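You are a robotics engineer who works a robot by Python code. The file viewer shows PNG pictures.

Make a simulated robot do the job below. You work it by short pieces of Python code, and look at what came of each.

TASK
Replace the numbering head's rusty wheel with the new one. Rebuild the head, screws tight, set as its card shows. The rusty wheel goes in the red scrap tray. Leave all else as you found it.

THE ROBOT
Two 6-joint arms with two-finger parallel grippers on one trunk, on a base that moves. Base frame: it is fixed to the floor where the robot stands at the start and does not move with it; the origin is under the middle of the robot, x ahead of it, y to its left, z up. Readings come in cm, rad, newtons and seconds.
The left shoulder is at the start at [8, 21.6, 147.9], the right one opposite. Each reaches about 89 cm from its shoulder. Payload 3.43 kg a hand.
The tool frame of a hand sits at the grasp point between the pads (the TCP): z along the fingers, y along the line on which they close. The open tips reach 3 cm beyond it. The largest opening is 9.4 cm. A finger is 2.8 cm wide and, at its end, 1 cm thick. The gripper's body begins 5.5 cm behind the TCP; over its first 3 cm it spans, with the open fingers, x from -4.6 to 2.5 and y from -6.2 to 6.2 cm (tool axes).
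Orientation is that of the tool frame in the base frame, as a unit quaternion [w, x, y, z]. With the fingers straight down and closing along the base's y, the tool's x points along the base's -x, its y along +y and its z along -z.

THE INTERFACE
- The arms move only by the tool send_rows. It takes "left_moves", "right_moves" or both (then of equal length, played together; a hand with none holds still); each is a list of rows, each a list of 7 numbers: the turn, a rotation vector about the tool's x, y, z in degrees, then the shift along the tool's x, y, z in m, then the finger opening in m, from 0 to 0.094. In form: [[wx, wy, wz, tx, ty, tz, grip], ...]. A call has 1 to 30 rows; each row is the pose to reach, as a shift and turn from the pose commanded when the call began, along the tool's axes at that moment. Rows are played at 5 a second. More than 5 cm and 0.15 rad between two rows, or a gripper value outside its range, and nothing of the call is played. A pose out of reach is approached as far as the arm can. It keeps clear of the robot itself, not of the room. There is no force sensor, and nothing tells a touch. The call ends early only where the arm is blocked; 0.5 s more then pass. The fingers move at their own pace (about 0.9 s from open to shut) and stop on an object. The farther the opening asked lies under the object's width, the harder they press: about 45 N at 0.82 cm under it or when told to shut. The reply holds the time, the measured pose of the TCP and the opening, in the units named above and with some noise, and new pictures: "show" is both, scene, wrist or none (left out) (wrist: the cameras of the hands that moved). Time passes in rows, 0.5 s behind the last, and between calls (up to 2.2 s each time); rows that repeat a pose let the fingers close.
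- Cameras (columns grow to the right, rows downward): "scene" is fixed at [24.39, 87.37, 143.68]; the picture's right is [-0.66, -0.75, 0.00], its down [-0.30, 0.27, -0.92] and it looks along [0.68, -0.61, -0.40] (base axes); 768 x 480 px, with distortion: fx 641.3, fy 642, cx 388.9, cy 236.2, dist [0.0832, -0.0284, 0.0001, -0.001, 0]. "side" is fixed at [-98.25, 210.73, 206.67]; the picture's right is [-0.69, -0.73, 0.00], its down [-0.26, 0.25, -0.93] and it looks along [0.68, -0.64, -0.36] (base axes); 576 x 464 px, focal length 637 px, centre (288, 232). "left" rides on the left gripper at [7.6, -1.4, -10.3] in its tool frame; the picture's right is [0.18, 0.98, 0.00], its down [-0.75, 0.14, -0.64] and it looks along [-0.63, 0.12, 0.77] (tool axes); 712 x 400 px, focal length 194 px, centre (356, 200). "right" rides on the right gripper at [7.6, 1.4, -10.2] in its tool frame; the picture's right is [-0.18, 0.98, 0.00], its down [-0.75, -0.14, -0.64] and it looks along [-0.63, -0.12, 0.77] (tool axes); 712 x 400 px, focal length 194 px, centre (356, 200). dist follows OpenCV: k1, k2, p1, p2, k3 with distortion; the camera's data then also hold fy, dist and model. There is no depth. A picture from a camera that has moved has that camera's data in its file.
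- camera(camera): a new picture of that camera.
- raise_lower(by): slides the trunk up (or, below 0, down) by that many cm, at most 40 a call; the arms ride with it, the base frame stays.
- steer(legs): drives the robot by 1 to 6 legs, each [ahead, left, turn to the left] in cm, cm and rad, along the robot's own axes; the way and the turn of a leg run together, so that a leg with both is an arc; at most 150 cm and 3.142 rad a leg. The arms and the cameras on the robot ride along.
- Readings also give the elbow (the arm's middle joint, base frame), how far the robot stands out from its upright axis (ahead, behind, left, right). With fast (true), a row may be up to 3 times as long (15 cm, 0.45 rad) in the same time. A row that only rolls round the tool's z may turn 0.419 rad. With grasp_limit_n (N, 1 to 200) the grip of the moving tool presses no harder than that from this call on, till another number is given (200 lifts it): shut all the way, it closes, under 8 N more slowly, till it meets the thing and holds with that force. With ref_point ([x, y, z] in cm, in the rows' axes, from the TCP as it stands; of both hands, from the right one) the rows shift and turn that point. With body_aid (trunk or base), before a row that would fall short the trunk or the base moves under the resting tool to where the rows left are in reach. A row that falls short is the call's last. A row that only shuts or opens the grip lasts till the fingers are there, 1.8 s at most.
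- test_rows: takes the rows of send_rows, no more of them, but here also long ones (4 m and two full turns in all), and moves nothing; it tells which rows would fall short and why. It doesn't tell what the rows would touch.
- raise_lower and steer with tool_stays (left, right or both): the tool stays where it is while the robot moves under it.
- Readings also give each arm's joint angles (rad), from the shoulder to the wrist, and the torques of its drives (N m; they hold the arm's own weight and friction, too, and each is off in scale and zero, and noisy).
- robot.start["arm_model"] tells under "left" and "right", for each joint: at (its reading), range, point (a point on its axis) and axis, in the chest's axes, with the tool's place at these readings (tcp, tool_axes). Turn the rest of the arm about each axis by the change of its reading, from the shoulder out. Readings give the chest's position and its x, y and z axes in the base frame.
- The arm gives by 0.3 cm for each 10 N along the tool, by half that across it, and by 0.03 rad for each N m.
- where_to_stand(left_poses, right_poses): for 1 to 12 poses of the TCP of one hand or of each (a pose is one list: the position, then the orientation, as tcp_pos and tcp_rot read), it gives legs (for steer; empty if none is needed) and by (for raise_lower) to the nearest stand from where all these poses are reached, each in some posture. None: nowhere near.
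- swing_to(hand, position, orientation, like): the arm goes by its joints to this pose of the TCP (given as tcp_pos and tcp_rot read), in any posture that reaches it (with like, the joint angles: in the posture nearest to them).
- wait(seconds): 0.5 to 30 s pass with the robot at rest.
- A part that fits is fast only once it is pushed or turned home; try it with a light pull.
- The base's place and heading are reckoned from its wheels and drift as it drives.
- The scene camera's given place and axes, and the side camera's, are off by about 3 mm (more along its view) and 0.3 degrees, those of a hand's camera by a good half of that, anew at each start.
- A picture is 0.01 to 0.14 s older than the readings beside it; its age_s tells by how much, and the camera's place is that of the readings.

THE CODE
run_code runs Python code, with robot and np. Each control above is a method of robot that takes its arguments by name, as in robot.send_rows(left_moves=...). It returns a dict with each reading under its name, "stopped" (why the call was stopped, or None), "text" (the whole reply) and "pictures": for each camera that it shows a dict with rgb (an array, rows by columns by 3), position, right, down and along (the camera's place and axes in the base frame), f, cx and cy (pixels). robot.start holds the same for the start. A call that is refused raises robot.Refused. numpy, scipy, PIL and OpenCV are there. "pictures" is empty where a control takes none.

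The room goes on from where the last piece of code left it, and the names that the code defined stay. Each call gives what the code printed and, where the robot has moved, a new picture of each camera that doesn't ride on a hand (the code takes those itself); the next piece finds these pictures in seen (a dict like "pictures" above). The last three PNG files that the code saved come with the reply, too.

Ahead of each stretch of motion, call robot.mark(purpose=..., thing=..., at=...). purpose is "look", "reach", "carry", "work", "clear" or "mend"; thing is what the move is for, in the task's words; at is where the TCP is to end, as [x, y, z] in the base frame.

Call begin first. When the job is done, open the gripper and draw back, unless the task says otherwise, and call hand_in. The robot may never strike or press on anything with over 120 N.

Request:
begin()

```text
The code runs in /workdir/runs/start0.
time_s: 0.0
left_tcp_pos: [37.67, 32.8, 99.94]
left_tcp_rot: [0.001, 0.0, 1.0, 0.001]
left_gripper_width: 9.39
left_joint angles: [0.361, -0.073, 0.0, 2.046, -0.002, -1.97, -0.363]
left_joint torques: [-0.04, 6.72, -0.1, 6.99, 0.0, -0.09, 0.05]
left_elbow: [8.84, 21.68, 111.6]
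right_tcp_pos: [63.71, -2.68, 114.09]
right_tcp_rot: [0.0, 0.0, 1.0, 0.001]
right_gripper_width: 9.39
right_joint angles: [-0.326, 0.789, 0.0, 1.203, 0.0, -1.991, 0.326]
right_joint torques: [0.3, 19.34, -0.38, 5.11, -0.04, 0.29, -0.01]
right_elbow: [34.66, -12.44, 124.89]
trunk travel left (down, up): [-81.1, 2.9]
robot x, y, heading: [0.17, -0.15, 0.001]
stands out: [68.7, 36.9, 39.0, 38.1]
chest position: [0.03, 0.07, 147.75]
chest axes: [[1.0, 0.0, -0.0002], [0.0, 1.0, -0.0001], [0.0002, 0.0001, 1.0]]
at 0 s; pictures: scene, side
```

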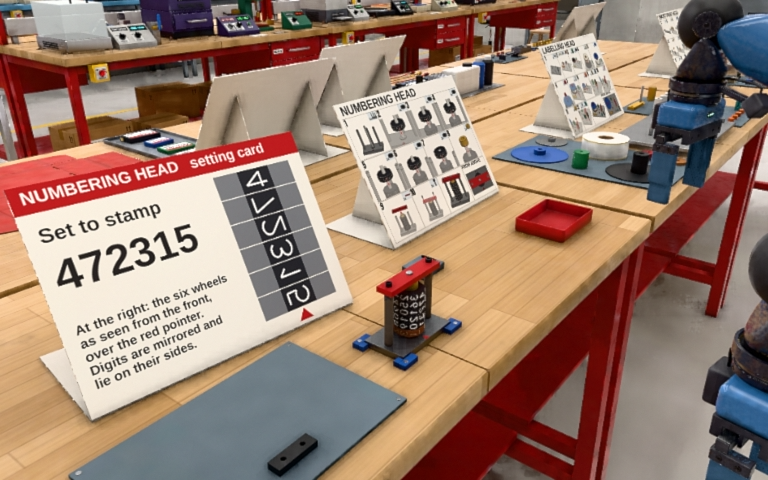

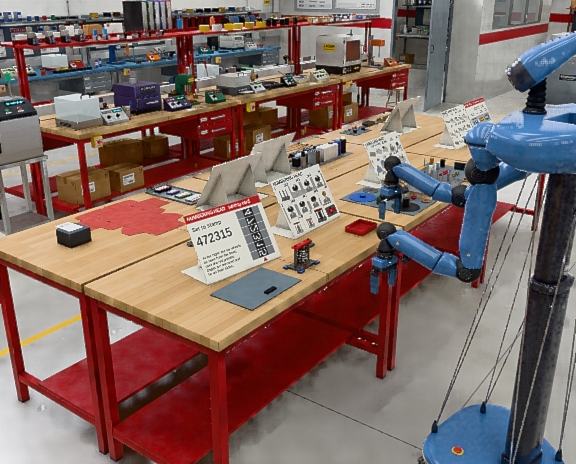

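```python
from PIL import Image
import cv2, json, os
print(robot.start.keys())
print({k:v for k,v in robot.start.items() if k not in ('pictures','text')})
P={}
for c in ['scene','left','right','side']:
    r=robot.camera(camera=c)
    p=r['pictures'][c]; P[c]=p
    print(c,{k:v for k,v in p.items() if k!='rgb'})
def save(p,name,crop=None,s=1):
    im=Image.fromarray(p['rgb'] if isinstance(p,dict) else p)
    if crop: im=im.crop(crop)
    if s!=1: im=im.resize((int(im.width*s),int(im.height*s)),Image.LANCZOS)
    im.save(name)
save(P['left'],'l.png',s=2);save(P['right'],'r.png',s=2)
save(P['scene'],'s.png',(320,60,520,260),5)
```

```text
dict_keys(['stopped', 'text', 'time_s', 'left_tcp_pos', 'left_tcp_rot', 'left_gripper_width', 'left_joint angles', 'left_joint torques', 'left_elbow', 'right_tcp_pos', 'right_tcp_rot', 'right_gripper_width', 'right_joint angles', 'right_joint torques', 'right_elbow', 'trunk travel left (down, up)', 'robot x, y, heading', 'stands out', 'chest position', 'chest axes', 'pictures', 'arm_model'])
{'stopped': None, 'time_s': 0.0, 'left_tcp_pos': [37.67, 32.8, 99.94], 'left_tcp_rot': [0.001, 0.0, 1.0, 0.001], 'left_gripper_width': 9.39, 'left_joint angles': [0.361, -0.073, 0.0, 2.046, -0.002, -1.97, -0.363], 'left_joint torques': [-0.04, 6.72, -0.1, 6.99, 0.0, -0.09, 0.05], 'left_elbow': [8.84, 21.68, 111.6], 'right_tcp_pos': [63.71, -2.68, 114.09], 'right_tcp_rot': [0.0, 0.0, 1.0, 0.001], 'right_gripper_width': 9.39, 'right_joint angles': [-0.326, 0.789, 0.0, 1.203, 0.0, -1.991, 0.326], 'right_joint torques': [0.3, 19.34, -0.38, 5.11, -0.04, 0.29, -0.01], 'right_elbow': [34.66, -12.44, 124.89], 'trunk travel left (down, up)': [-81.1, 2.9], 'robot x, y, heading': [0.17, -0.15, 0.001], 'stands out': [68.7, 36.9, 39.0, 38.1], 'chest position': [0.03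, 0.07, 147.75], 'chest axes': [[1.0, 0.0, -0.0002], [0.0, 1.0, -0.0001], [0.0002, 0.0001, 1.0]], 'arm_model': {'left': {'at': [0.36216, -0.07418, 0.0, 2.04622, -0.00122, -1.97117, -0.36285], 'range': [[-1.8675, 1.8675], [-1.15192, 2.16421], [0.0, 0.0], [0.03491, 2.56563], [-2.86234, 2.86234], [-2.00713, 2.00713], [-3.00197, 3.00197]], 'point': [[7.96, 21.55, 10.21], [7.96, 21.55, 0.02], [7.21, 21.27, -10.82], [8.91, 21.91, -36.39], [19.01, 25.74, -35.83], [37.6, 32.78, -27.39], [37.61, 32.79, -34.39]], 'axis': [[-0.0002, -0.0001, 1.0], [0.3543, -0.9351, 0.0], [0.0, 0.0, 0.0], [0.3543, -0.9351, 0.0], [-0.8608, -0.3261, -0.3908], [0.3547, -0.935, -0.001], [-0.0006, -0.0013, 1.0]], 'slides': [False, False, False, False, False, False, False], 'tcp': [37.61, 32.81, -47.89], 'tool_axes': [[-1.0, 0.0003, -0.0006], [0.0003, 1.0, 0.0013], [0.0006, 0.0013, -1.0]]}, 'right': {'at': [-0.32638, 0.78837, 0.0, 1.20253, -0.00017, -1.9909, 0.32638], 'range': [[-1.8675, 1.8675], [-1.15192, 2.16421], [0.0, 0.0], [0.03491, 2.56563], [-2.86234, 2.86234], [-2.00713, 2.00713], [-3.00197, 3.00197]], 'point': [[7.96, -21.57, 10.21], [7.96, -21.57, 0.02], [15.27, -19.1, -7.64], [34.79, -12.49, -22.9], [45.01, -9.03, -22.13], [63.68, -2.71, -13.32], [63.68, -2.71, -20.32]], 'axis': [[0.0002, 0.0001, -1.0], [0.3206, -0.9472, 0.0], [0.0, 0.0, 0.0], [0.3206, -0.9472, 0.0], [0.8647, 0.2927, 0.4081], [0.3206, -0.9472, 0.0001], [0.0003, 0.0, -1.0]], 'slides': [False, False, False, False, False, False, False], 'tcp': [63.69, -2.71, -33.82], 'tool_axes': [[-1.0, 0.0, -0.0003], [0.0, 1.0, 0.0], [0.0003, 0.0, -1.0]]}}}
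scene {'position': array([ 24.39,  87.37, 143.68]), 'right': array([-0.6632, -0.7485,  0.    ]), 'down': array([-0.3018,  0.2674, -0.9151]), 'along': array([ 0.6849, -0.6069, -0.4033]), 'f': 641.3, 'cx': 388.9, 'cy': 236.2, 'fy': 642.0, 'dist': array([ 0.0832, -0.0284,  0.0001, -0.001 ,  0.    ]), 'model': 'radial', 'age_s': 0.087}
left {'position': array([ 30.02,  31.15, 110.29]), 'right': array([-0.1842,  0.9829,  0.002 ]), 'down': array([0.7539, 0.14  , 0.6419]), 'along': array([ 0.6307,  0.1197, -0.7668]), 'f': 194.2, 'cx': 356.0, 'cy': 200.0, 'age_s': 0.039}
right {'position': array([ 56.19,  -1.13, 124.36]), 'right': array([ 0.1842,  0.9829, -0.0023]), 'down': array([ 0.7539, -0.1398,  0.642 ]), 'along': array([ 0.6307, -0.1199, -0.7667]), 'f': 194.2, 'cx': 356.0, 'cy': 200.0, 'age_s': 0.04}
side {'position': array([-98.25, 210.73, 206.67]), 'right': array([-0.686 , -0.7276,  0.    ]), 'down': array([-0.2626,  0.2476, -0.9326]), 'along': array([ 0.6785, -0.6398, -0.361 ]), 'f': 637.4, 'cx': 288.0, 'cy': 232.0, 'age_s': 0.106}
at 0 s; pictures: l.png, r.png, s.png
```

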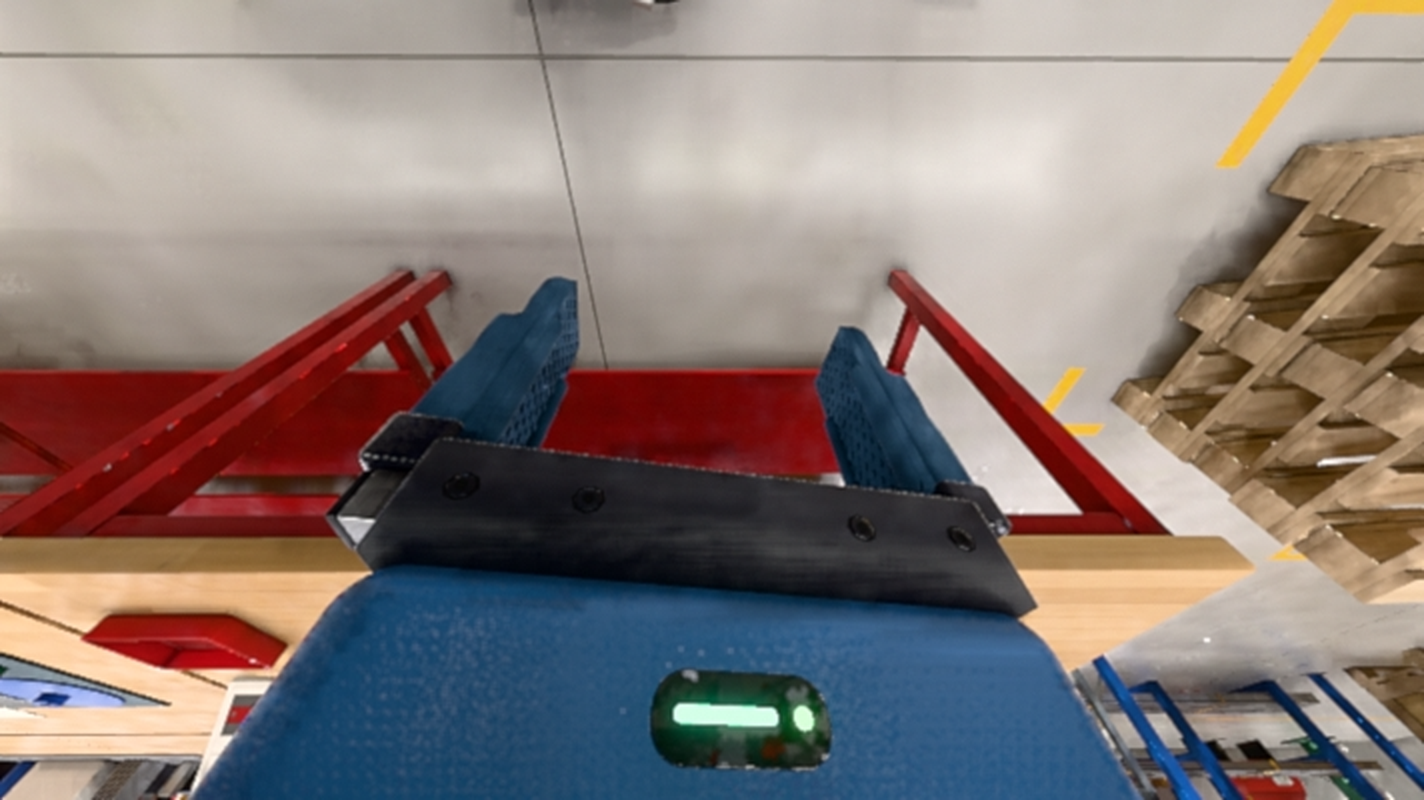

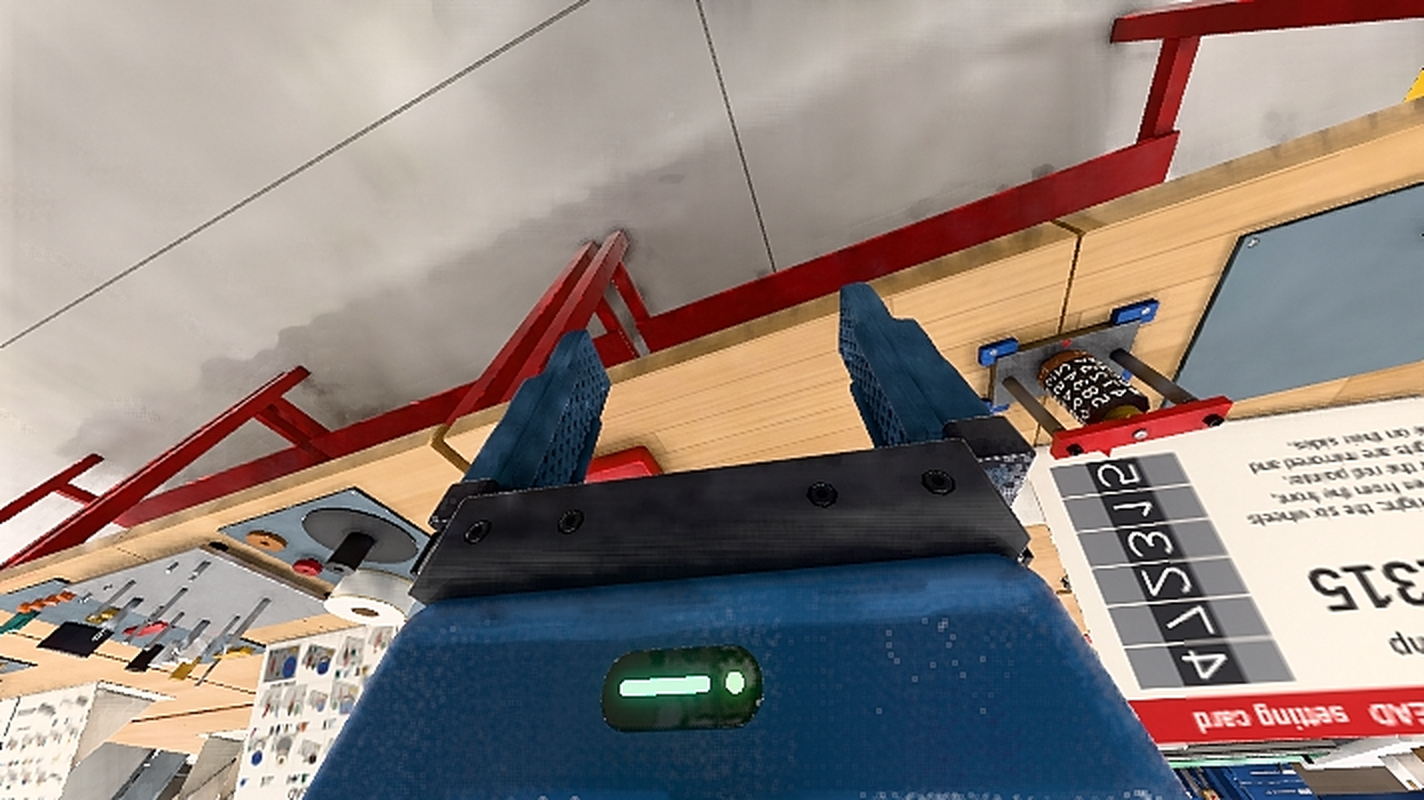

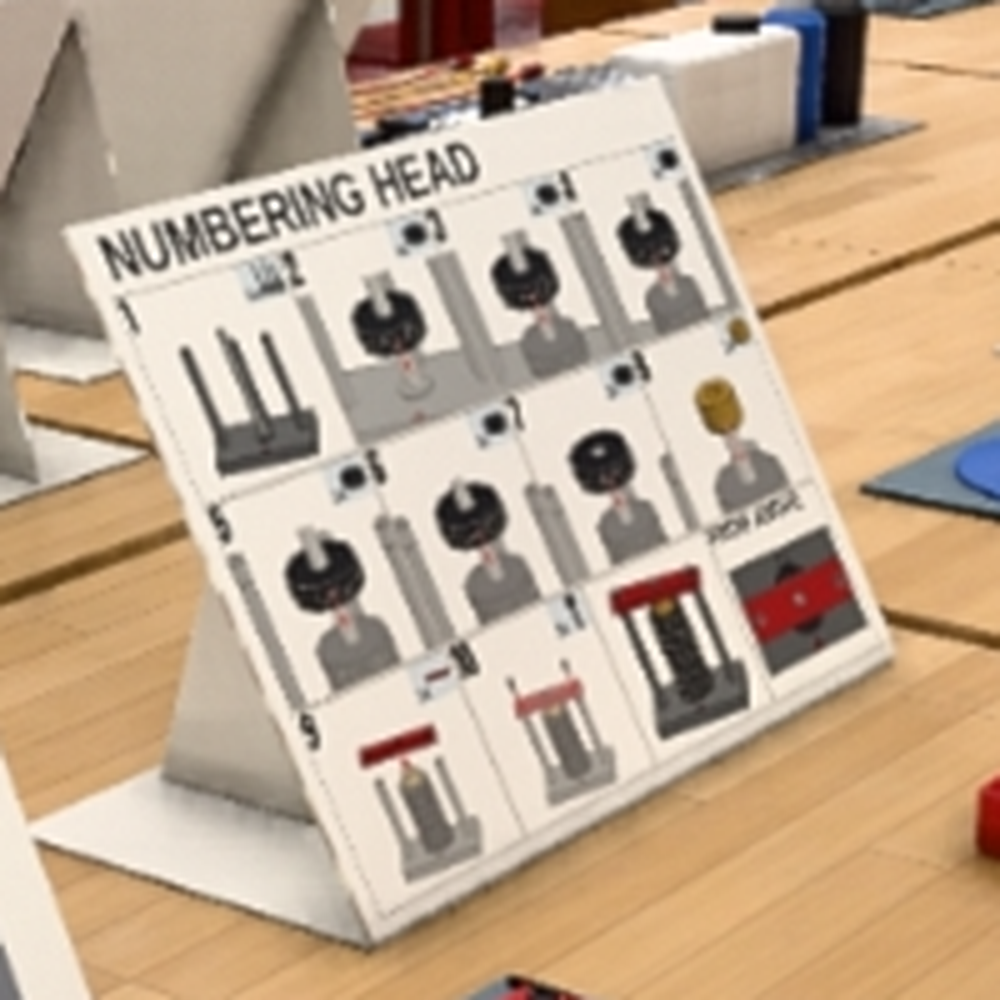

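```python
def avg(c,n=6):
    ps=[robot.camera(camera=c)['pictures'][c] for i in range(n)]
    p=dict(ps[-1]); p['rgb']=np.mean([q['rgb'].astype(float) for q in ps],0).round().astype(np.uint8)
    for k in ['position','right','down','along']:
        p[k]=np.mean([q[k] for q in ps],0)
    return p
S0=avg('scene',8); R0=avg('right',8); D0=avg('side',8)
save(S0,'a.png',(335,240,480,385),7)
save(R0,'b.png',(470,130,640,260),7)
save(D0,'c.png',(170,160,400,340),5)
```

```text
at 0 s; pictures: a.png, b.png, c.png
```

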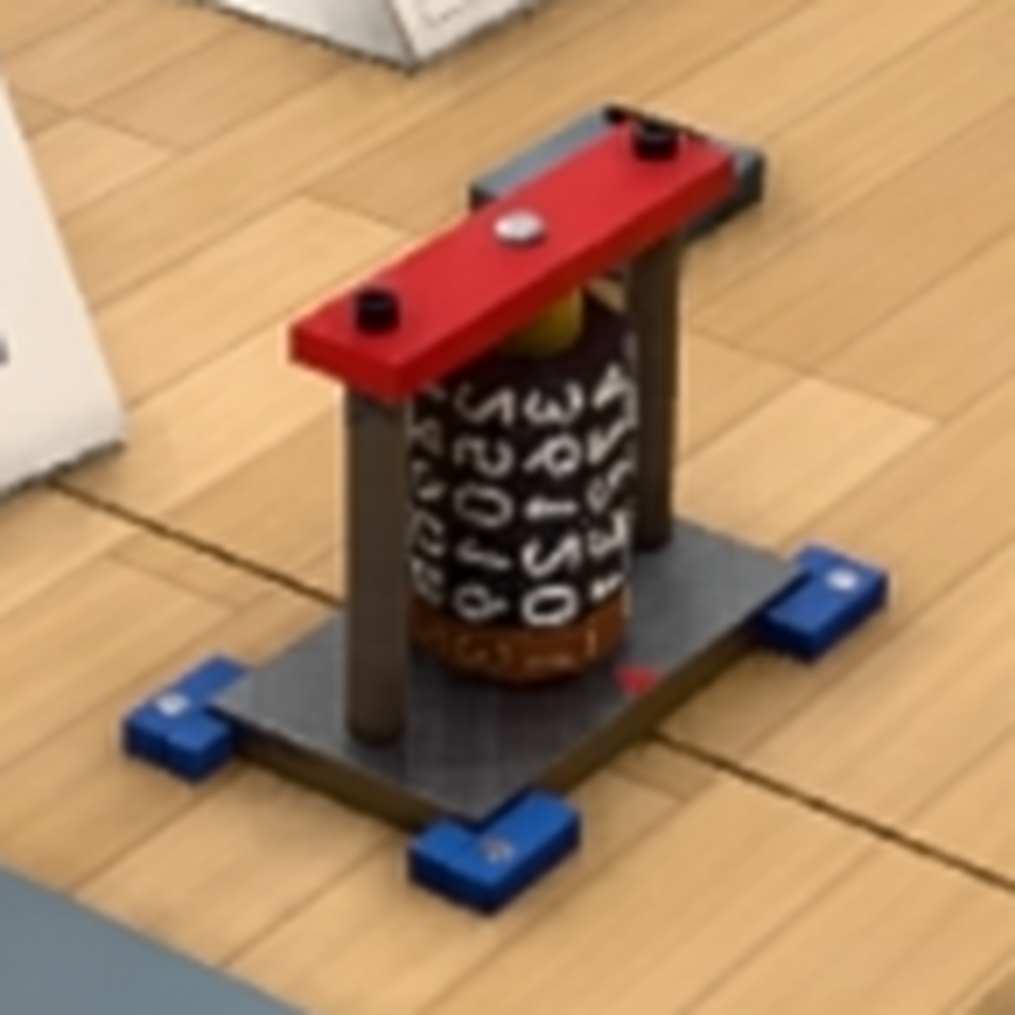

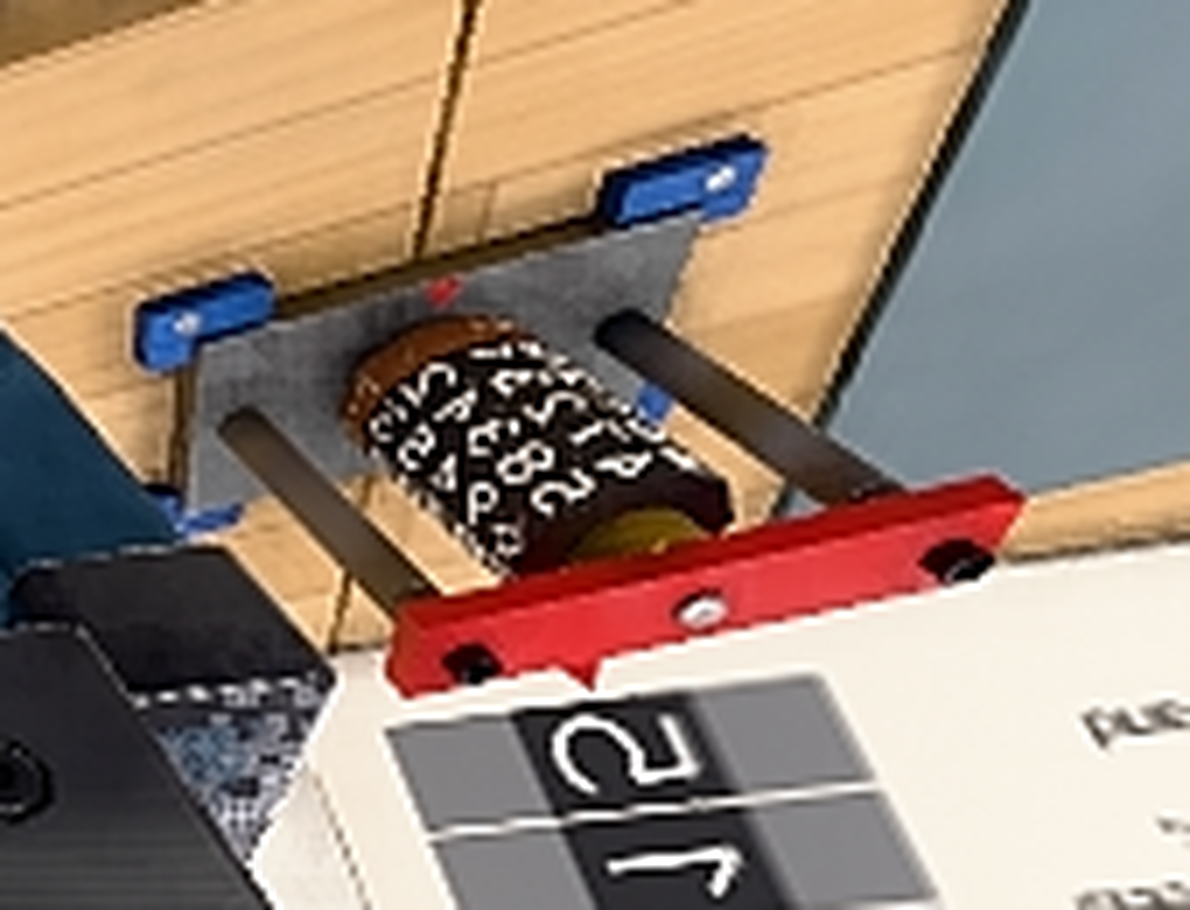

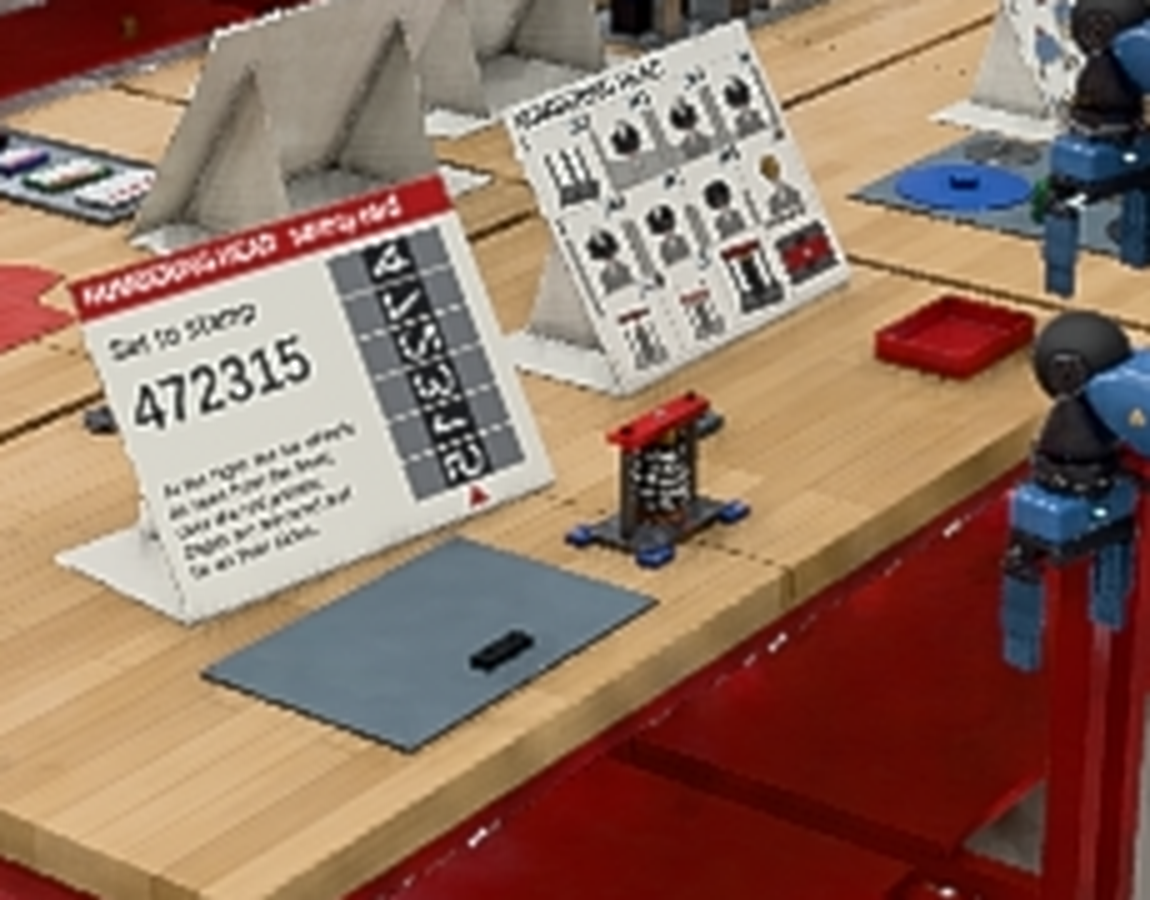

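```python
def ray(p,u,v):
    x=(u-p['cx'])/p['f']; y=(v-p['cy'])/p.get('fy',p['f'])
    if 'dist' in p:
        K=np.array([[p['f'],0,p['cx']],[0,p['fy'],p['cy']],[0,0,1]])
        x,y=cv2.undistortPoints(np.array([[[u,v]]],float),K,np.array(p['dist']))[0,0]
    d=np.array(p['along'])+x*np.array(p['right'])+y*np.array(p['down'])
    return np.array(p['position'],float),d/np.linalg.norm(d)
def proj(p,X):
    X=np.atleast_2d(np.array(X,float))-p['position']
    z=X@p['along']; x=X@p['right']/z; y=X@p['down']/z
    if 'dist' in p:
        k1,k2,p1,p2,k3=p['dist']; r2=x*x+y*y; g=1+k1*r2+k2*r2**2+k3*r2**3
        x,y=x*g+2*p1*x*y+p2*(r2+2*x*x), y*g+p1*(r2+2*y*y)+2*p2*x*y
    return np.stack([p['cx']+p['f']*x,p['cy']+p.get('fy',p['f'])*y],1).squeeze()
def tri(*obs):
    A=np.zeros((3,3));b=np.zeros(3);rs=[ray(*o) for o in obs]
    for o,d in rs:
        M=np.eye(3)-np.outer(d,d);A+=M;b+=M@o
    X=np.linalg.solve(A,b)
    return X.round(2),[round(float(np.linalg.norm(np.cross(X-o,d))),2) for o,d in rs]
def onz(p,u,v,z):
    o,d=ray(p,u,v); return (o+d*(z-o[2])/d[2]).round(2)
def cr(x,y,x0,y0,s): return (x0+x/s-0.5,y0+y/s-0.5)
a=lambda x,y:(S0,*cr(x,y,335,240,7)); b=lambda x,y:(R0,*cr(x,y,470,130,7)); c=lambda x,y:(D0,*cr(x,y,170,160,5))
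print('shaft top',tri(a(519,226),b(704,610)))
print('screwL',tri(a(376,300),b(965,565)))
print('screwR',tri(a(655,133),b(476,668)))
print('blue FL',tri(a(497,848),b(722,177)))
print('blue FR',tri(a(842,579),b(187,322)))
print('pointer',tri(a(637,678),b(443,291)))
print('plate FL top',tri(a(398,369),b(1024,497)))
```

```text
shaft top (array([ 85.21,  29.67, 101.17]), [0.09, 0.09])
screwL (array([ 84.35,  34.42, 101.43]), [0.1, 0.1])
screwR (array([ 86.06,  24.84, 101.46]), [0.09, 0.09])
blue FL (array([79.86, 35.22, 91.13]), [0.18, 0.18])
blue FR (array([82.18, 22.54, 91.16]), [0.12, 0.12])
pointer (array([82.11, 29.05, 91.43]), [0.17, 0.17])
plate FL top (array([ 82.84,  35.22, 100.85]), [0.17, 0.17])
at 0 s; pictures: none, as the robot has not moved
```

```python
def ortho(p,z,xr,yr,res=0.05,name=None,grid=5):
    xs=np.arange(xr[1],xr[0],-res); ys=np.arange(yr[1],yr[0],-res)
    X,Y=np.meshgrid(xs,ys,indexing='ij')
    uv=proj(p,np.stack([X.ravel(),Y.ravel(),np.full(X.size,z)],1)).reshape(*X.shape,2).astype(np.float32)
    im=cv2.remap(p['rgb'],uv[...,0],uv[...,1],cv2.INTER_CUBIC)
    if grid:
        for x in np.arange(np.ceil(xr[0]/grid)*grid,xr[1],grid):
            i=int(round((xr[1]-x)/res)); cv2.line(im,(0,i),(12,i),(0,255,0),1); cv2.putText(im,'%g'%x,(14,i+4),0,0.45,(0,255,0),1)
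            for y in np.arange(np.ceil(yr[0]/grid)*grid,yr[1],grid):
                j=int(round((yr[1]-y)/res)); cv2.circle(im,(j,i),1,(0,255,0),-1)
        for y in np.arange(np.ceil(yr[0]/grid)*grid,yr[1],grid):
            j=int(round((yr[1]-y)/res)); cv2.putText(im,'%g'%y,(j-8,14),0,0.45,(0,255,0),1)
    if name: Image.fromarray(im).save(name)
    return im
ortho(S0,90,(55,125),(-25,85),0.08,'a.png');
ortho(D0,90,(55,125),(-25,85),0.08,'b.png');
print(tri((S0,406,401),c(657,602)), tri((S0,292,342),c(458,538)))
print(tri((S0,489,370),(R0,1080/2,233/2)))
```

```text
(array([71.31, 43.24, 93.21]), [0.2, 0.2]) (array([93.96, 45.12, 91.83]), [0.46, 0.46])
(array([71.55, 27.11, 90.28]), [0.31, 0.31])
at 0 s; pictures: a.png, b.png
```

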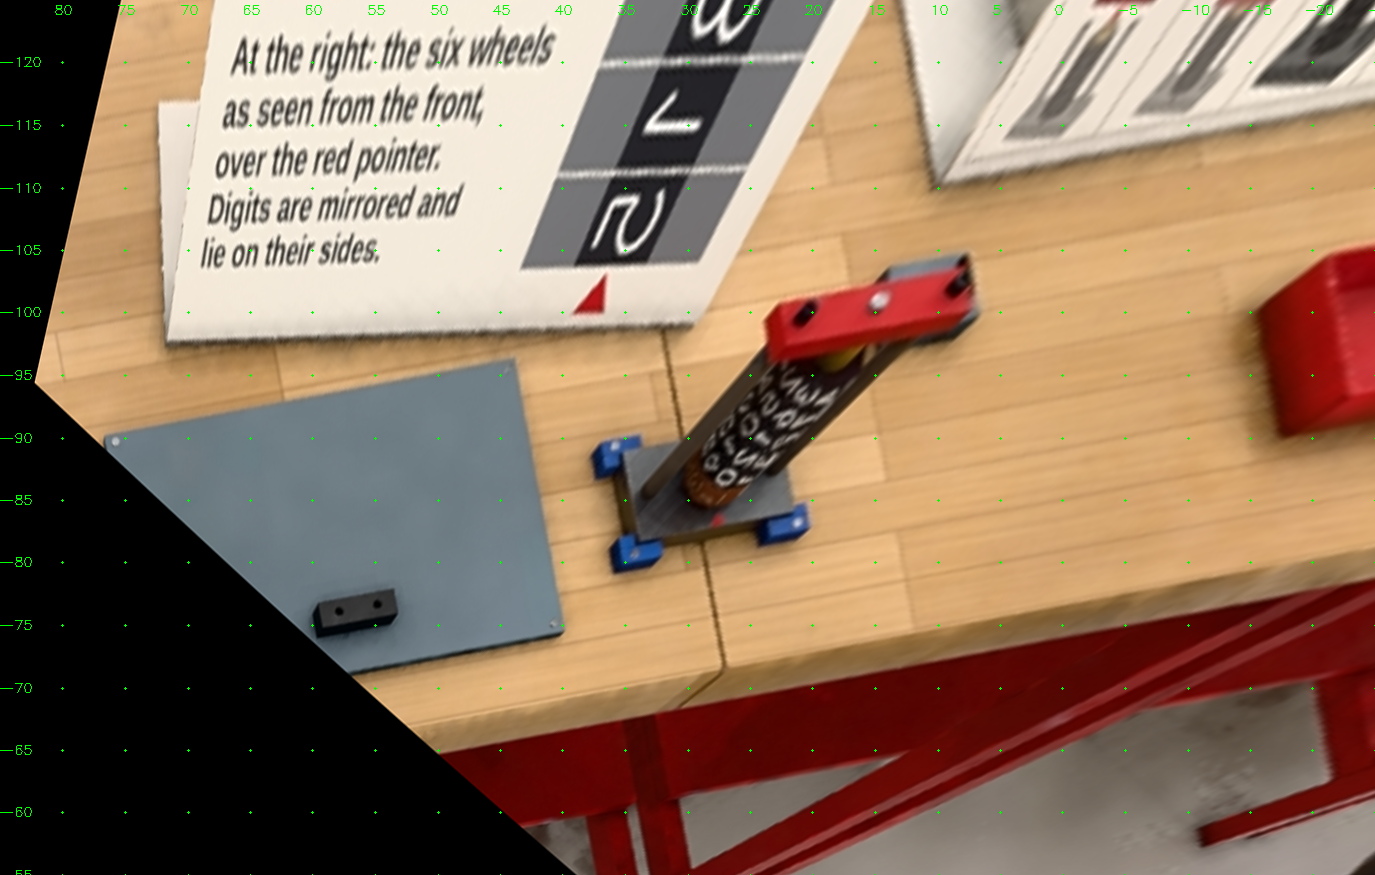

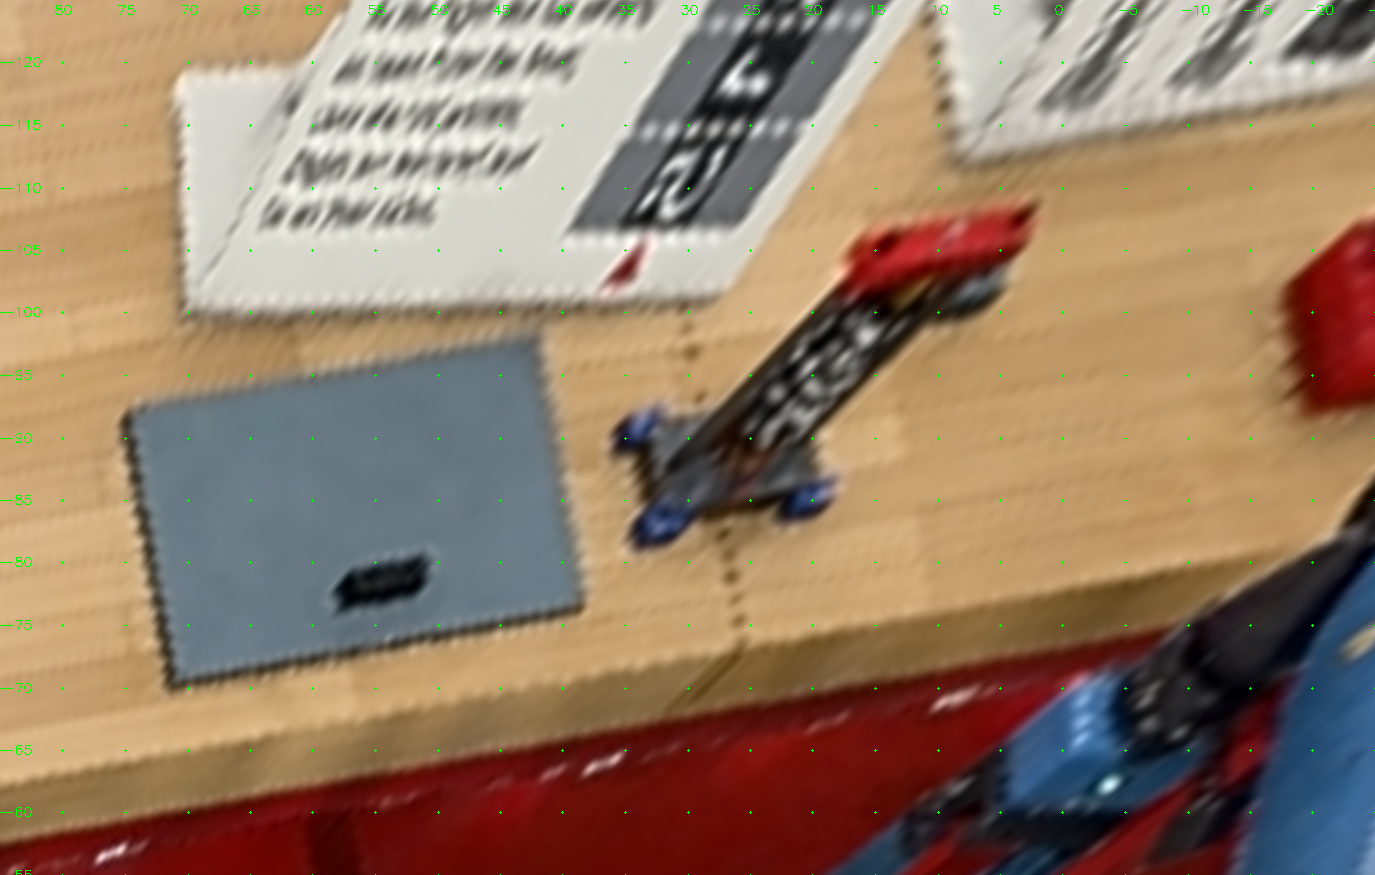

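```python
save(D0,'a.png',(0,170,260,350),5)
save(S0,'b.png',(390,245,460,290),16)
save(S0,'c.png',(330,70,505,255),7)
```

```text
at 0 s; pictures: a.png, b.png, c.png
```

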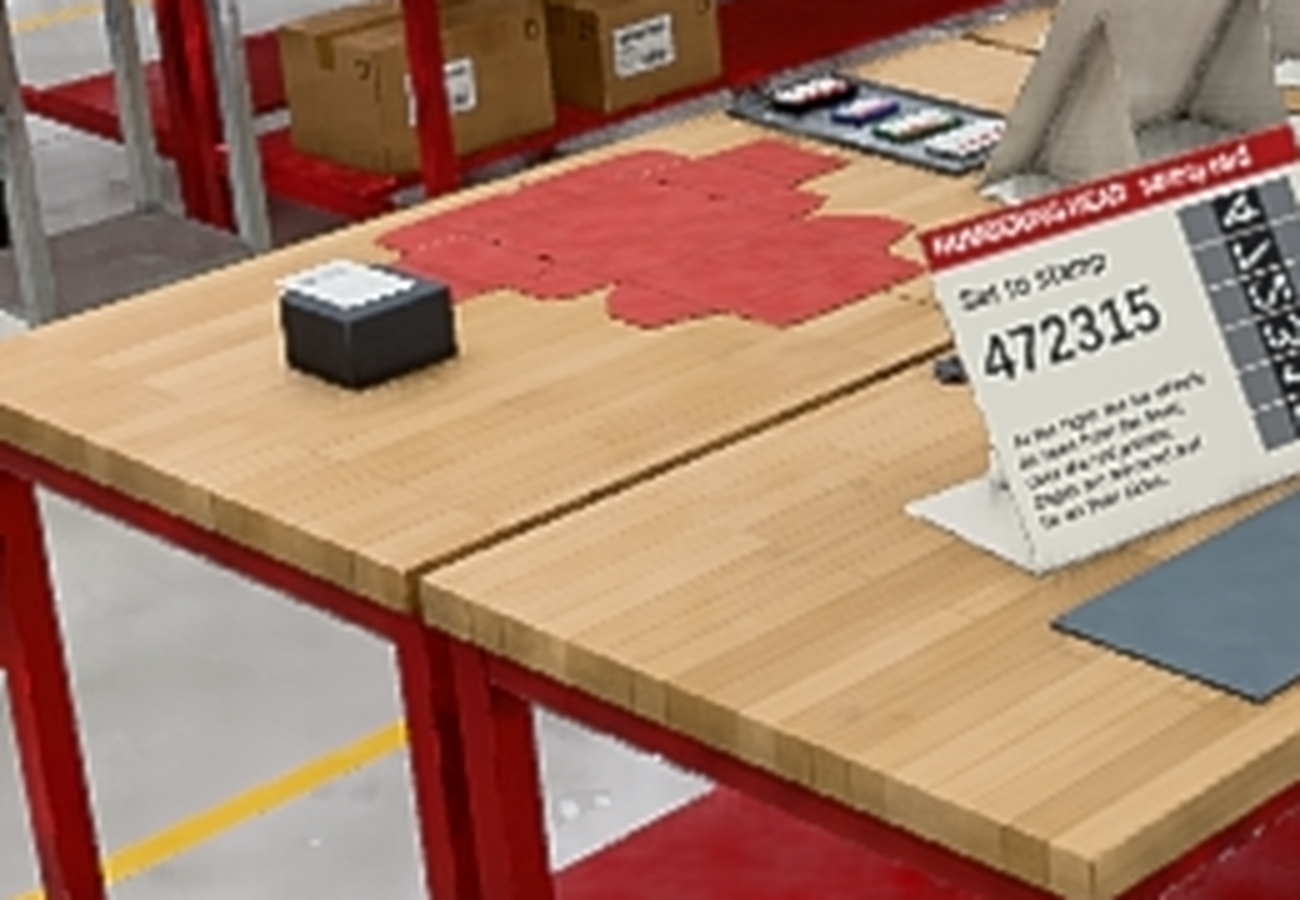

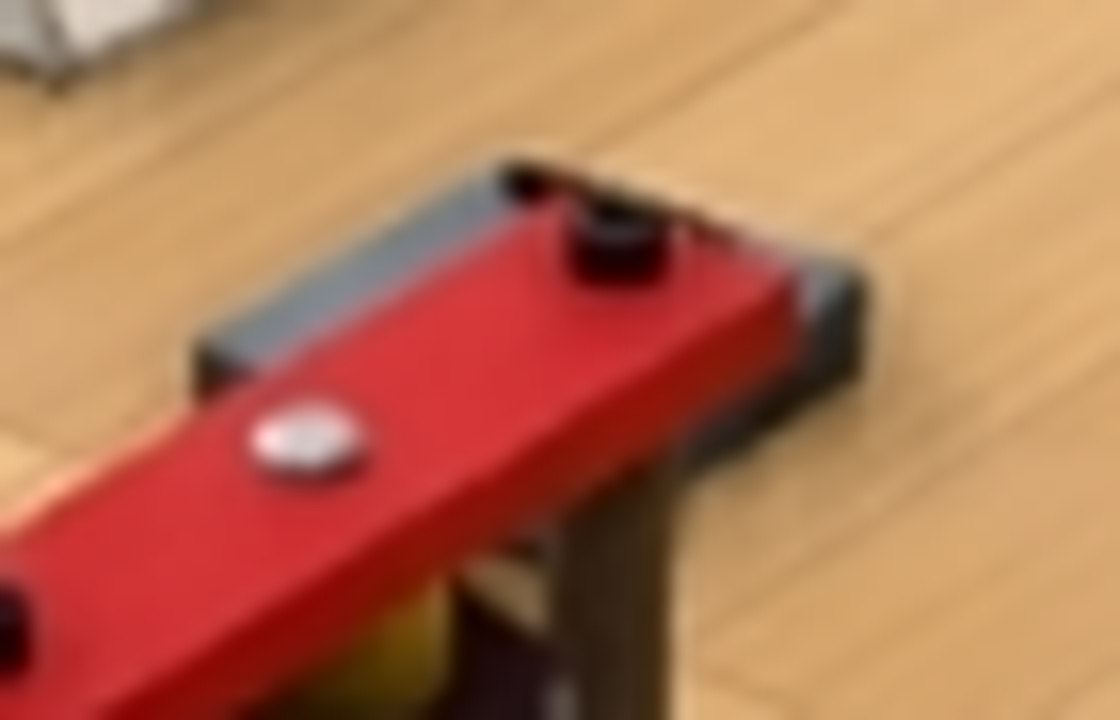

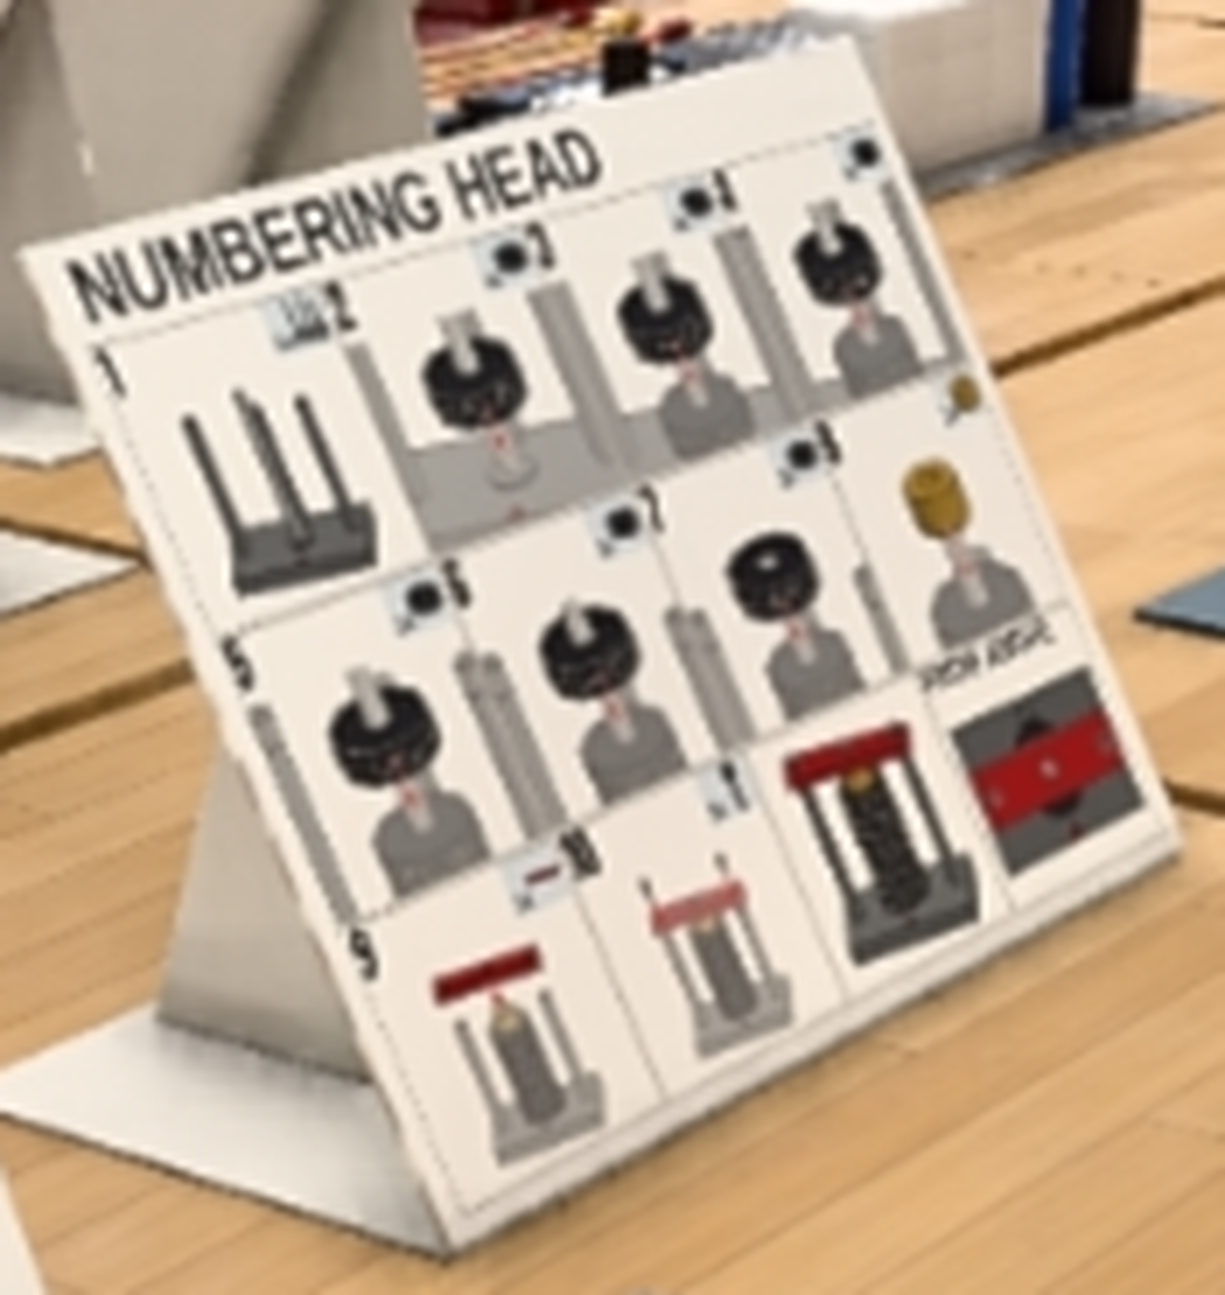

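```python
from scipy.spatial.transform import Rotation as Rot, Slerp
from scipy.optimize import least_squares
AM=robot.start['arm_model']
def fk(h,q):
    m=AM[h]; R=np.eye(3); t=np.zeros(3); pts=[]
    for i in range(7):
        ax=np.array(m['axis'][i],float); p=np.array(m['point'][i],float)
        pts.append(R@p+t)
        if np.linalg.norm(ax)<.5: continue
        Ri=Rot.from_rotvec(ax/np.linalg.norm(ax)*(q[i]-m['at'][i])).as_matrix()
        t=t+R@(p-Ri@p); R=R@Ri
    return R@np.array(m['tcp'])+t, R@np.array(m['tool_axes']).T, pts
def ik(h,p,Rt,q0=None):
    m=AM[h]; idx=[0,1,3,4,5,6]; q0=np.array(m['at'] if q0 is None else q0,float)
    lo=np.array(m['range'])[idx,0]; hi=np.array(m['range'])[idx,1]
    def f(x):
        q=q0.copy(); q[idx]=x; pp,RR,_=fk(h,q)
        return np.r_[pp-p,20*Rot.from_matrix(RR@Rt.T).as_rotvec()]
    s=least_squares(f,np.clip(q0[idx],lo+1e-3,hi-1e-3),bounds=(lo,hi))
    q=q0.copy(); q[idx]=s.x
    return q.round(3), round(float(np.linalg.norm(s.fun)),3)
RD=np.diag([-1.,1,-1])
def Rz(a): return Rot.from_euler('z',a,degrees=True).as_matrix()
for h,p in [('left',(55,0,104)),('left',(55,0,94)),('left',(55,0,115)),('left',(55,0,122)),('left',(50,30,93)),('right',(66,-20,94)),('right',(58,-52,97)),('right',(55,0,94)),('right',(55,0,115))]:
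    print(h,p,[ik(h,np.array(p)-[0,0,147.75+dz],RD) for dz in (0,-8)])
th=np.radians(10.2); U=np.array([np.cos(th),np.sin(th),0]); V=np.array([-np.sin(th),np.cos(th),0]); H0=np.array([85.21,29.67,0])
for n,uv,z in [('tray',(554,218),92),('holder',(424,271),91.3),('rack',(293,451),91.5)]:
    X=onz(S0,*uv,z); print(n,X,((X-H0)@U).round(1),((X-H0)@V).round(1))
X=onz(D0,190,244,91); print('behind',X,((X-H0)@U).round(1),((X-H0)@V).round(1))
```

```text
left (55, 0, 104) [(array([-0.43 ,  0.496,  0.   ,  1.406,  0.   , -1.902,  0.43 ]), 0.0), (array([-0.43 ,  0.533,  0.   ,  1.56 ,  0.   , -2.007,  0.43 ]), 2.397)]
left (55, 0, 94) [(array([-0.43 ,  0.476,  0.   ,  1.125,  0.   , -1.601,  0.43 ]), 0.0), (array([-0.43 ,  0.485,  0.   ,  1.361,  0.   , -1.846,  0.43 ]), 0.0)]
left (55, 0, 115) [(array([-0.43 ,  0.541,  0.   ,  1.616,  0.   , -2.007,  0.43 ]), 4.054), (array([-0.43 ,  0.578,  0.   ,  1.747,  0.   , -2.007,  0.43 ]), 8.173)]
left (55, 0, 122) [(array([-0.43 ,  0.571,  0.   ,  1.733,  0.   , -2.007,  0.43 ]), 7.68), (array([-0.429,  0.639,  0.   ,  1.823,  0.   , -2.007,  0.43 ]), 11.455)]
left (50, 30, 93) [(array([ 0.198,  0.202,  0.   ,  1.5  , -0.   , -1.702, -0.198]), 0.0), (array([ 0.198,  0.233,  0.   ,  1.711, -0.   , -1.944, -0.198]), 0.0)]
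right (66, -20, 94) [(array([-0.027,  0.753,  0.   ,  0.637, -0.   , -1.39 ,  0.027]), 0.0), (array([-0.027,  0.696,  0.   ,  0.996, -0.   , -1.692,  0.027]), 0.0)]
right (58, -52, 97) [(array([ 0.547,  0.739,  0.   ,  0.759, -0.   , -1.499, -0.546]), 0.0), (array([ 0.547,  0.72 ,  0.   ,  1.046, -0.   , -1.766, -0.547]), 0.0)]
right (55, 0, 94) [(array([-0.43 ,  0.475,  0.   ,  1.125, -0.   , -1.601,  0.43 ]), 0.0), (array([-0.43 ,  0.485,  0.   ,  1.361, -0.   , -1.846,  0.43 ]), 0.0)]
right (55, 0, 115) [(array([-0.43 ,  0.54 ,  0.   ,  1.616, -0.   , -2.007,  0.43 ]), 4.061), (array([-0.43 ,  0.577,  0.   ,  1.747, -0.   , -2.007,  0.43 ]), 8.179)]
tray [ 96.06 -23.01  92.  ] 1.3 -53.8
holder [97.52 14.12 91.3 ] 9.4 -17.5
rack [74.86 57.24 91.5 ] -5.3 29.0
behind [139.79  50.84  91.  ] 57.5 11.2
at 0 s; pictures: none, as the robot has not moved
```

```python
robot.mark(purpose="reach",thing="numbering head",at=[93.6,26.4,114.1])
r=robot.steer(legs=[[31.8,15.2,0.177]])
print(r['text'])
R1=avg('right',6); L1=avg('left',6)
save(R1,'a.png',s=2); save(L1,'b.png',s=2)
```

```text
time_s: 3.8
left_tcp_pos: [62.08, 56.35, 100.01]
left_tcp_rot: [0.0, -0.084, 0.996, 0.001]
left_gripper_width: 9.39
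left_joint angles: [0.361, -0.073, 0.0, 2.047, -0.002, -1.972, -0.363]
left_joint torques: [0.0, 6.3, -0.21, 7.29, -0.03, -0.02, 0.03]
left_elbow: [35.82, 40.78, 111.51]
right_tcp_pos: [93.73, 25.78, 114.12]
right_tcp_rot: [0.0, -0.084, 0.996, 0.0]
right_gripper_width: 9.39
right_joint angles: [-0.326, 0.789, 0.0, 1.203, 0.0, -1.991, 0.326]
right_joint torques: [1.05, 20.15, -0.5, 5.8, -0.14, 0.17, -0.05]
right_elbow: [67.03, 11.11, 124.94]
trunk travel left (down, up): [-81.1, 2.9]
robot x, y, heading: [30.66, 17.73, 0.173]
stands out: [68.6, 39.4, 39.0, 33.3]
chest position: [30.38, 17.78, 147.95]
chest axes: [[0.9858, 0.1682, 0.0008], [-0.1682, 0.9858, 0.0001], [-0.0008, -0.0002, 1.0]]
at 4 s; pictures: scene, side, a.png, b.png
```

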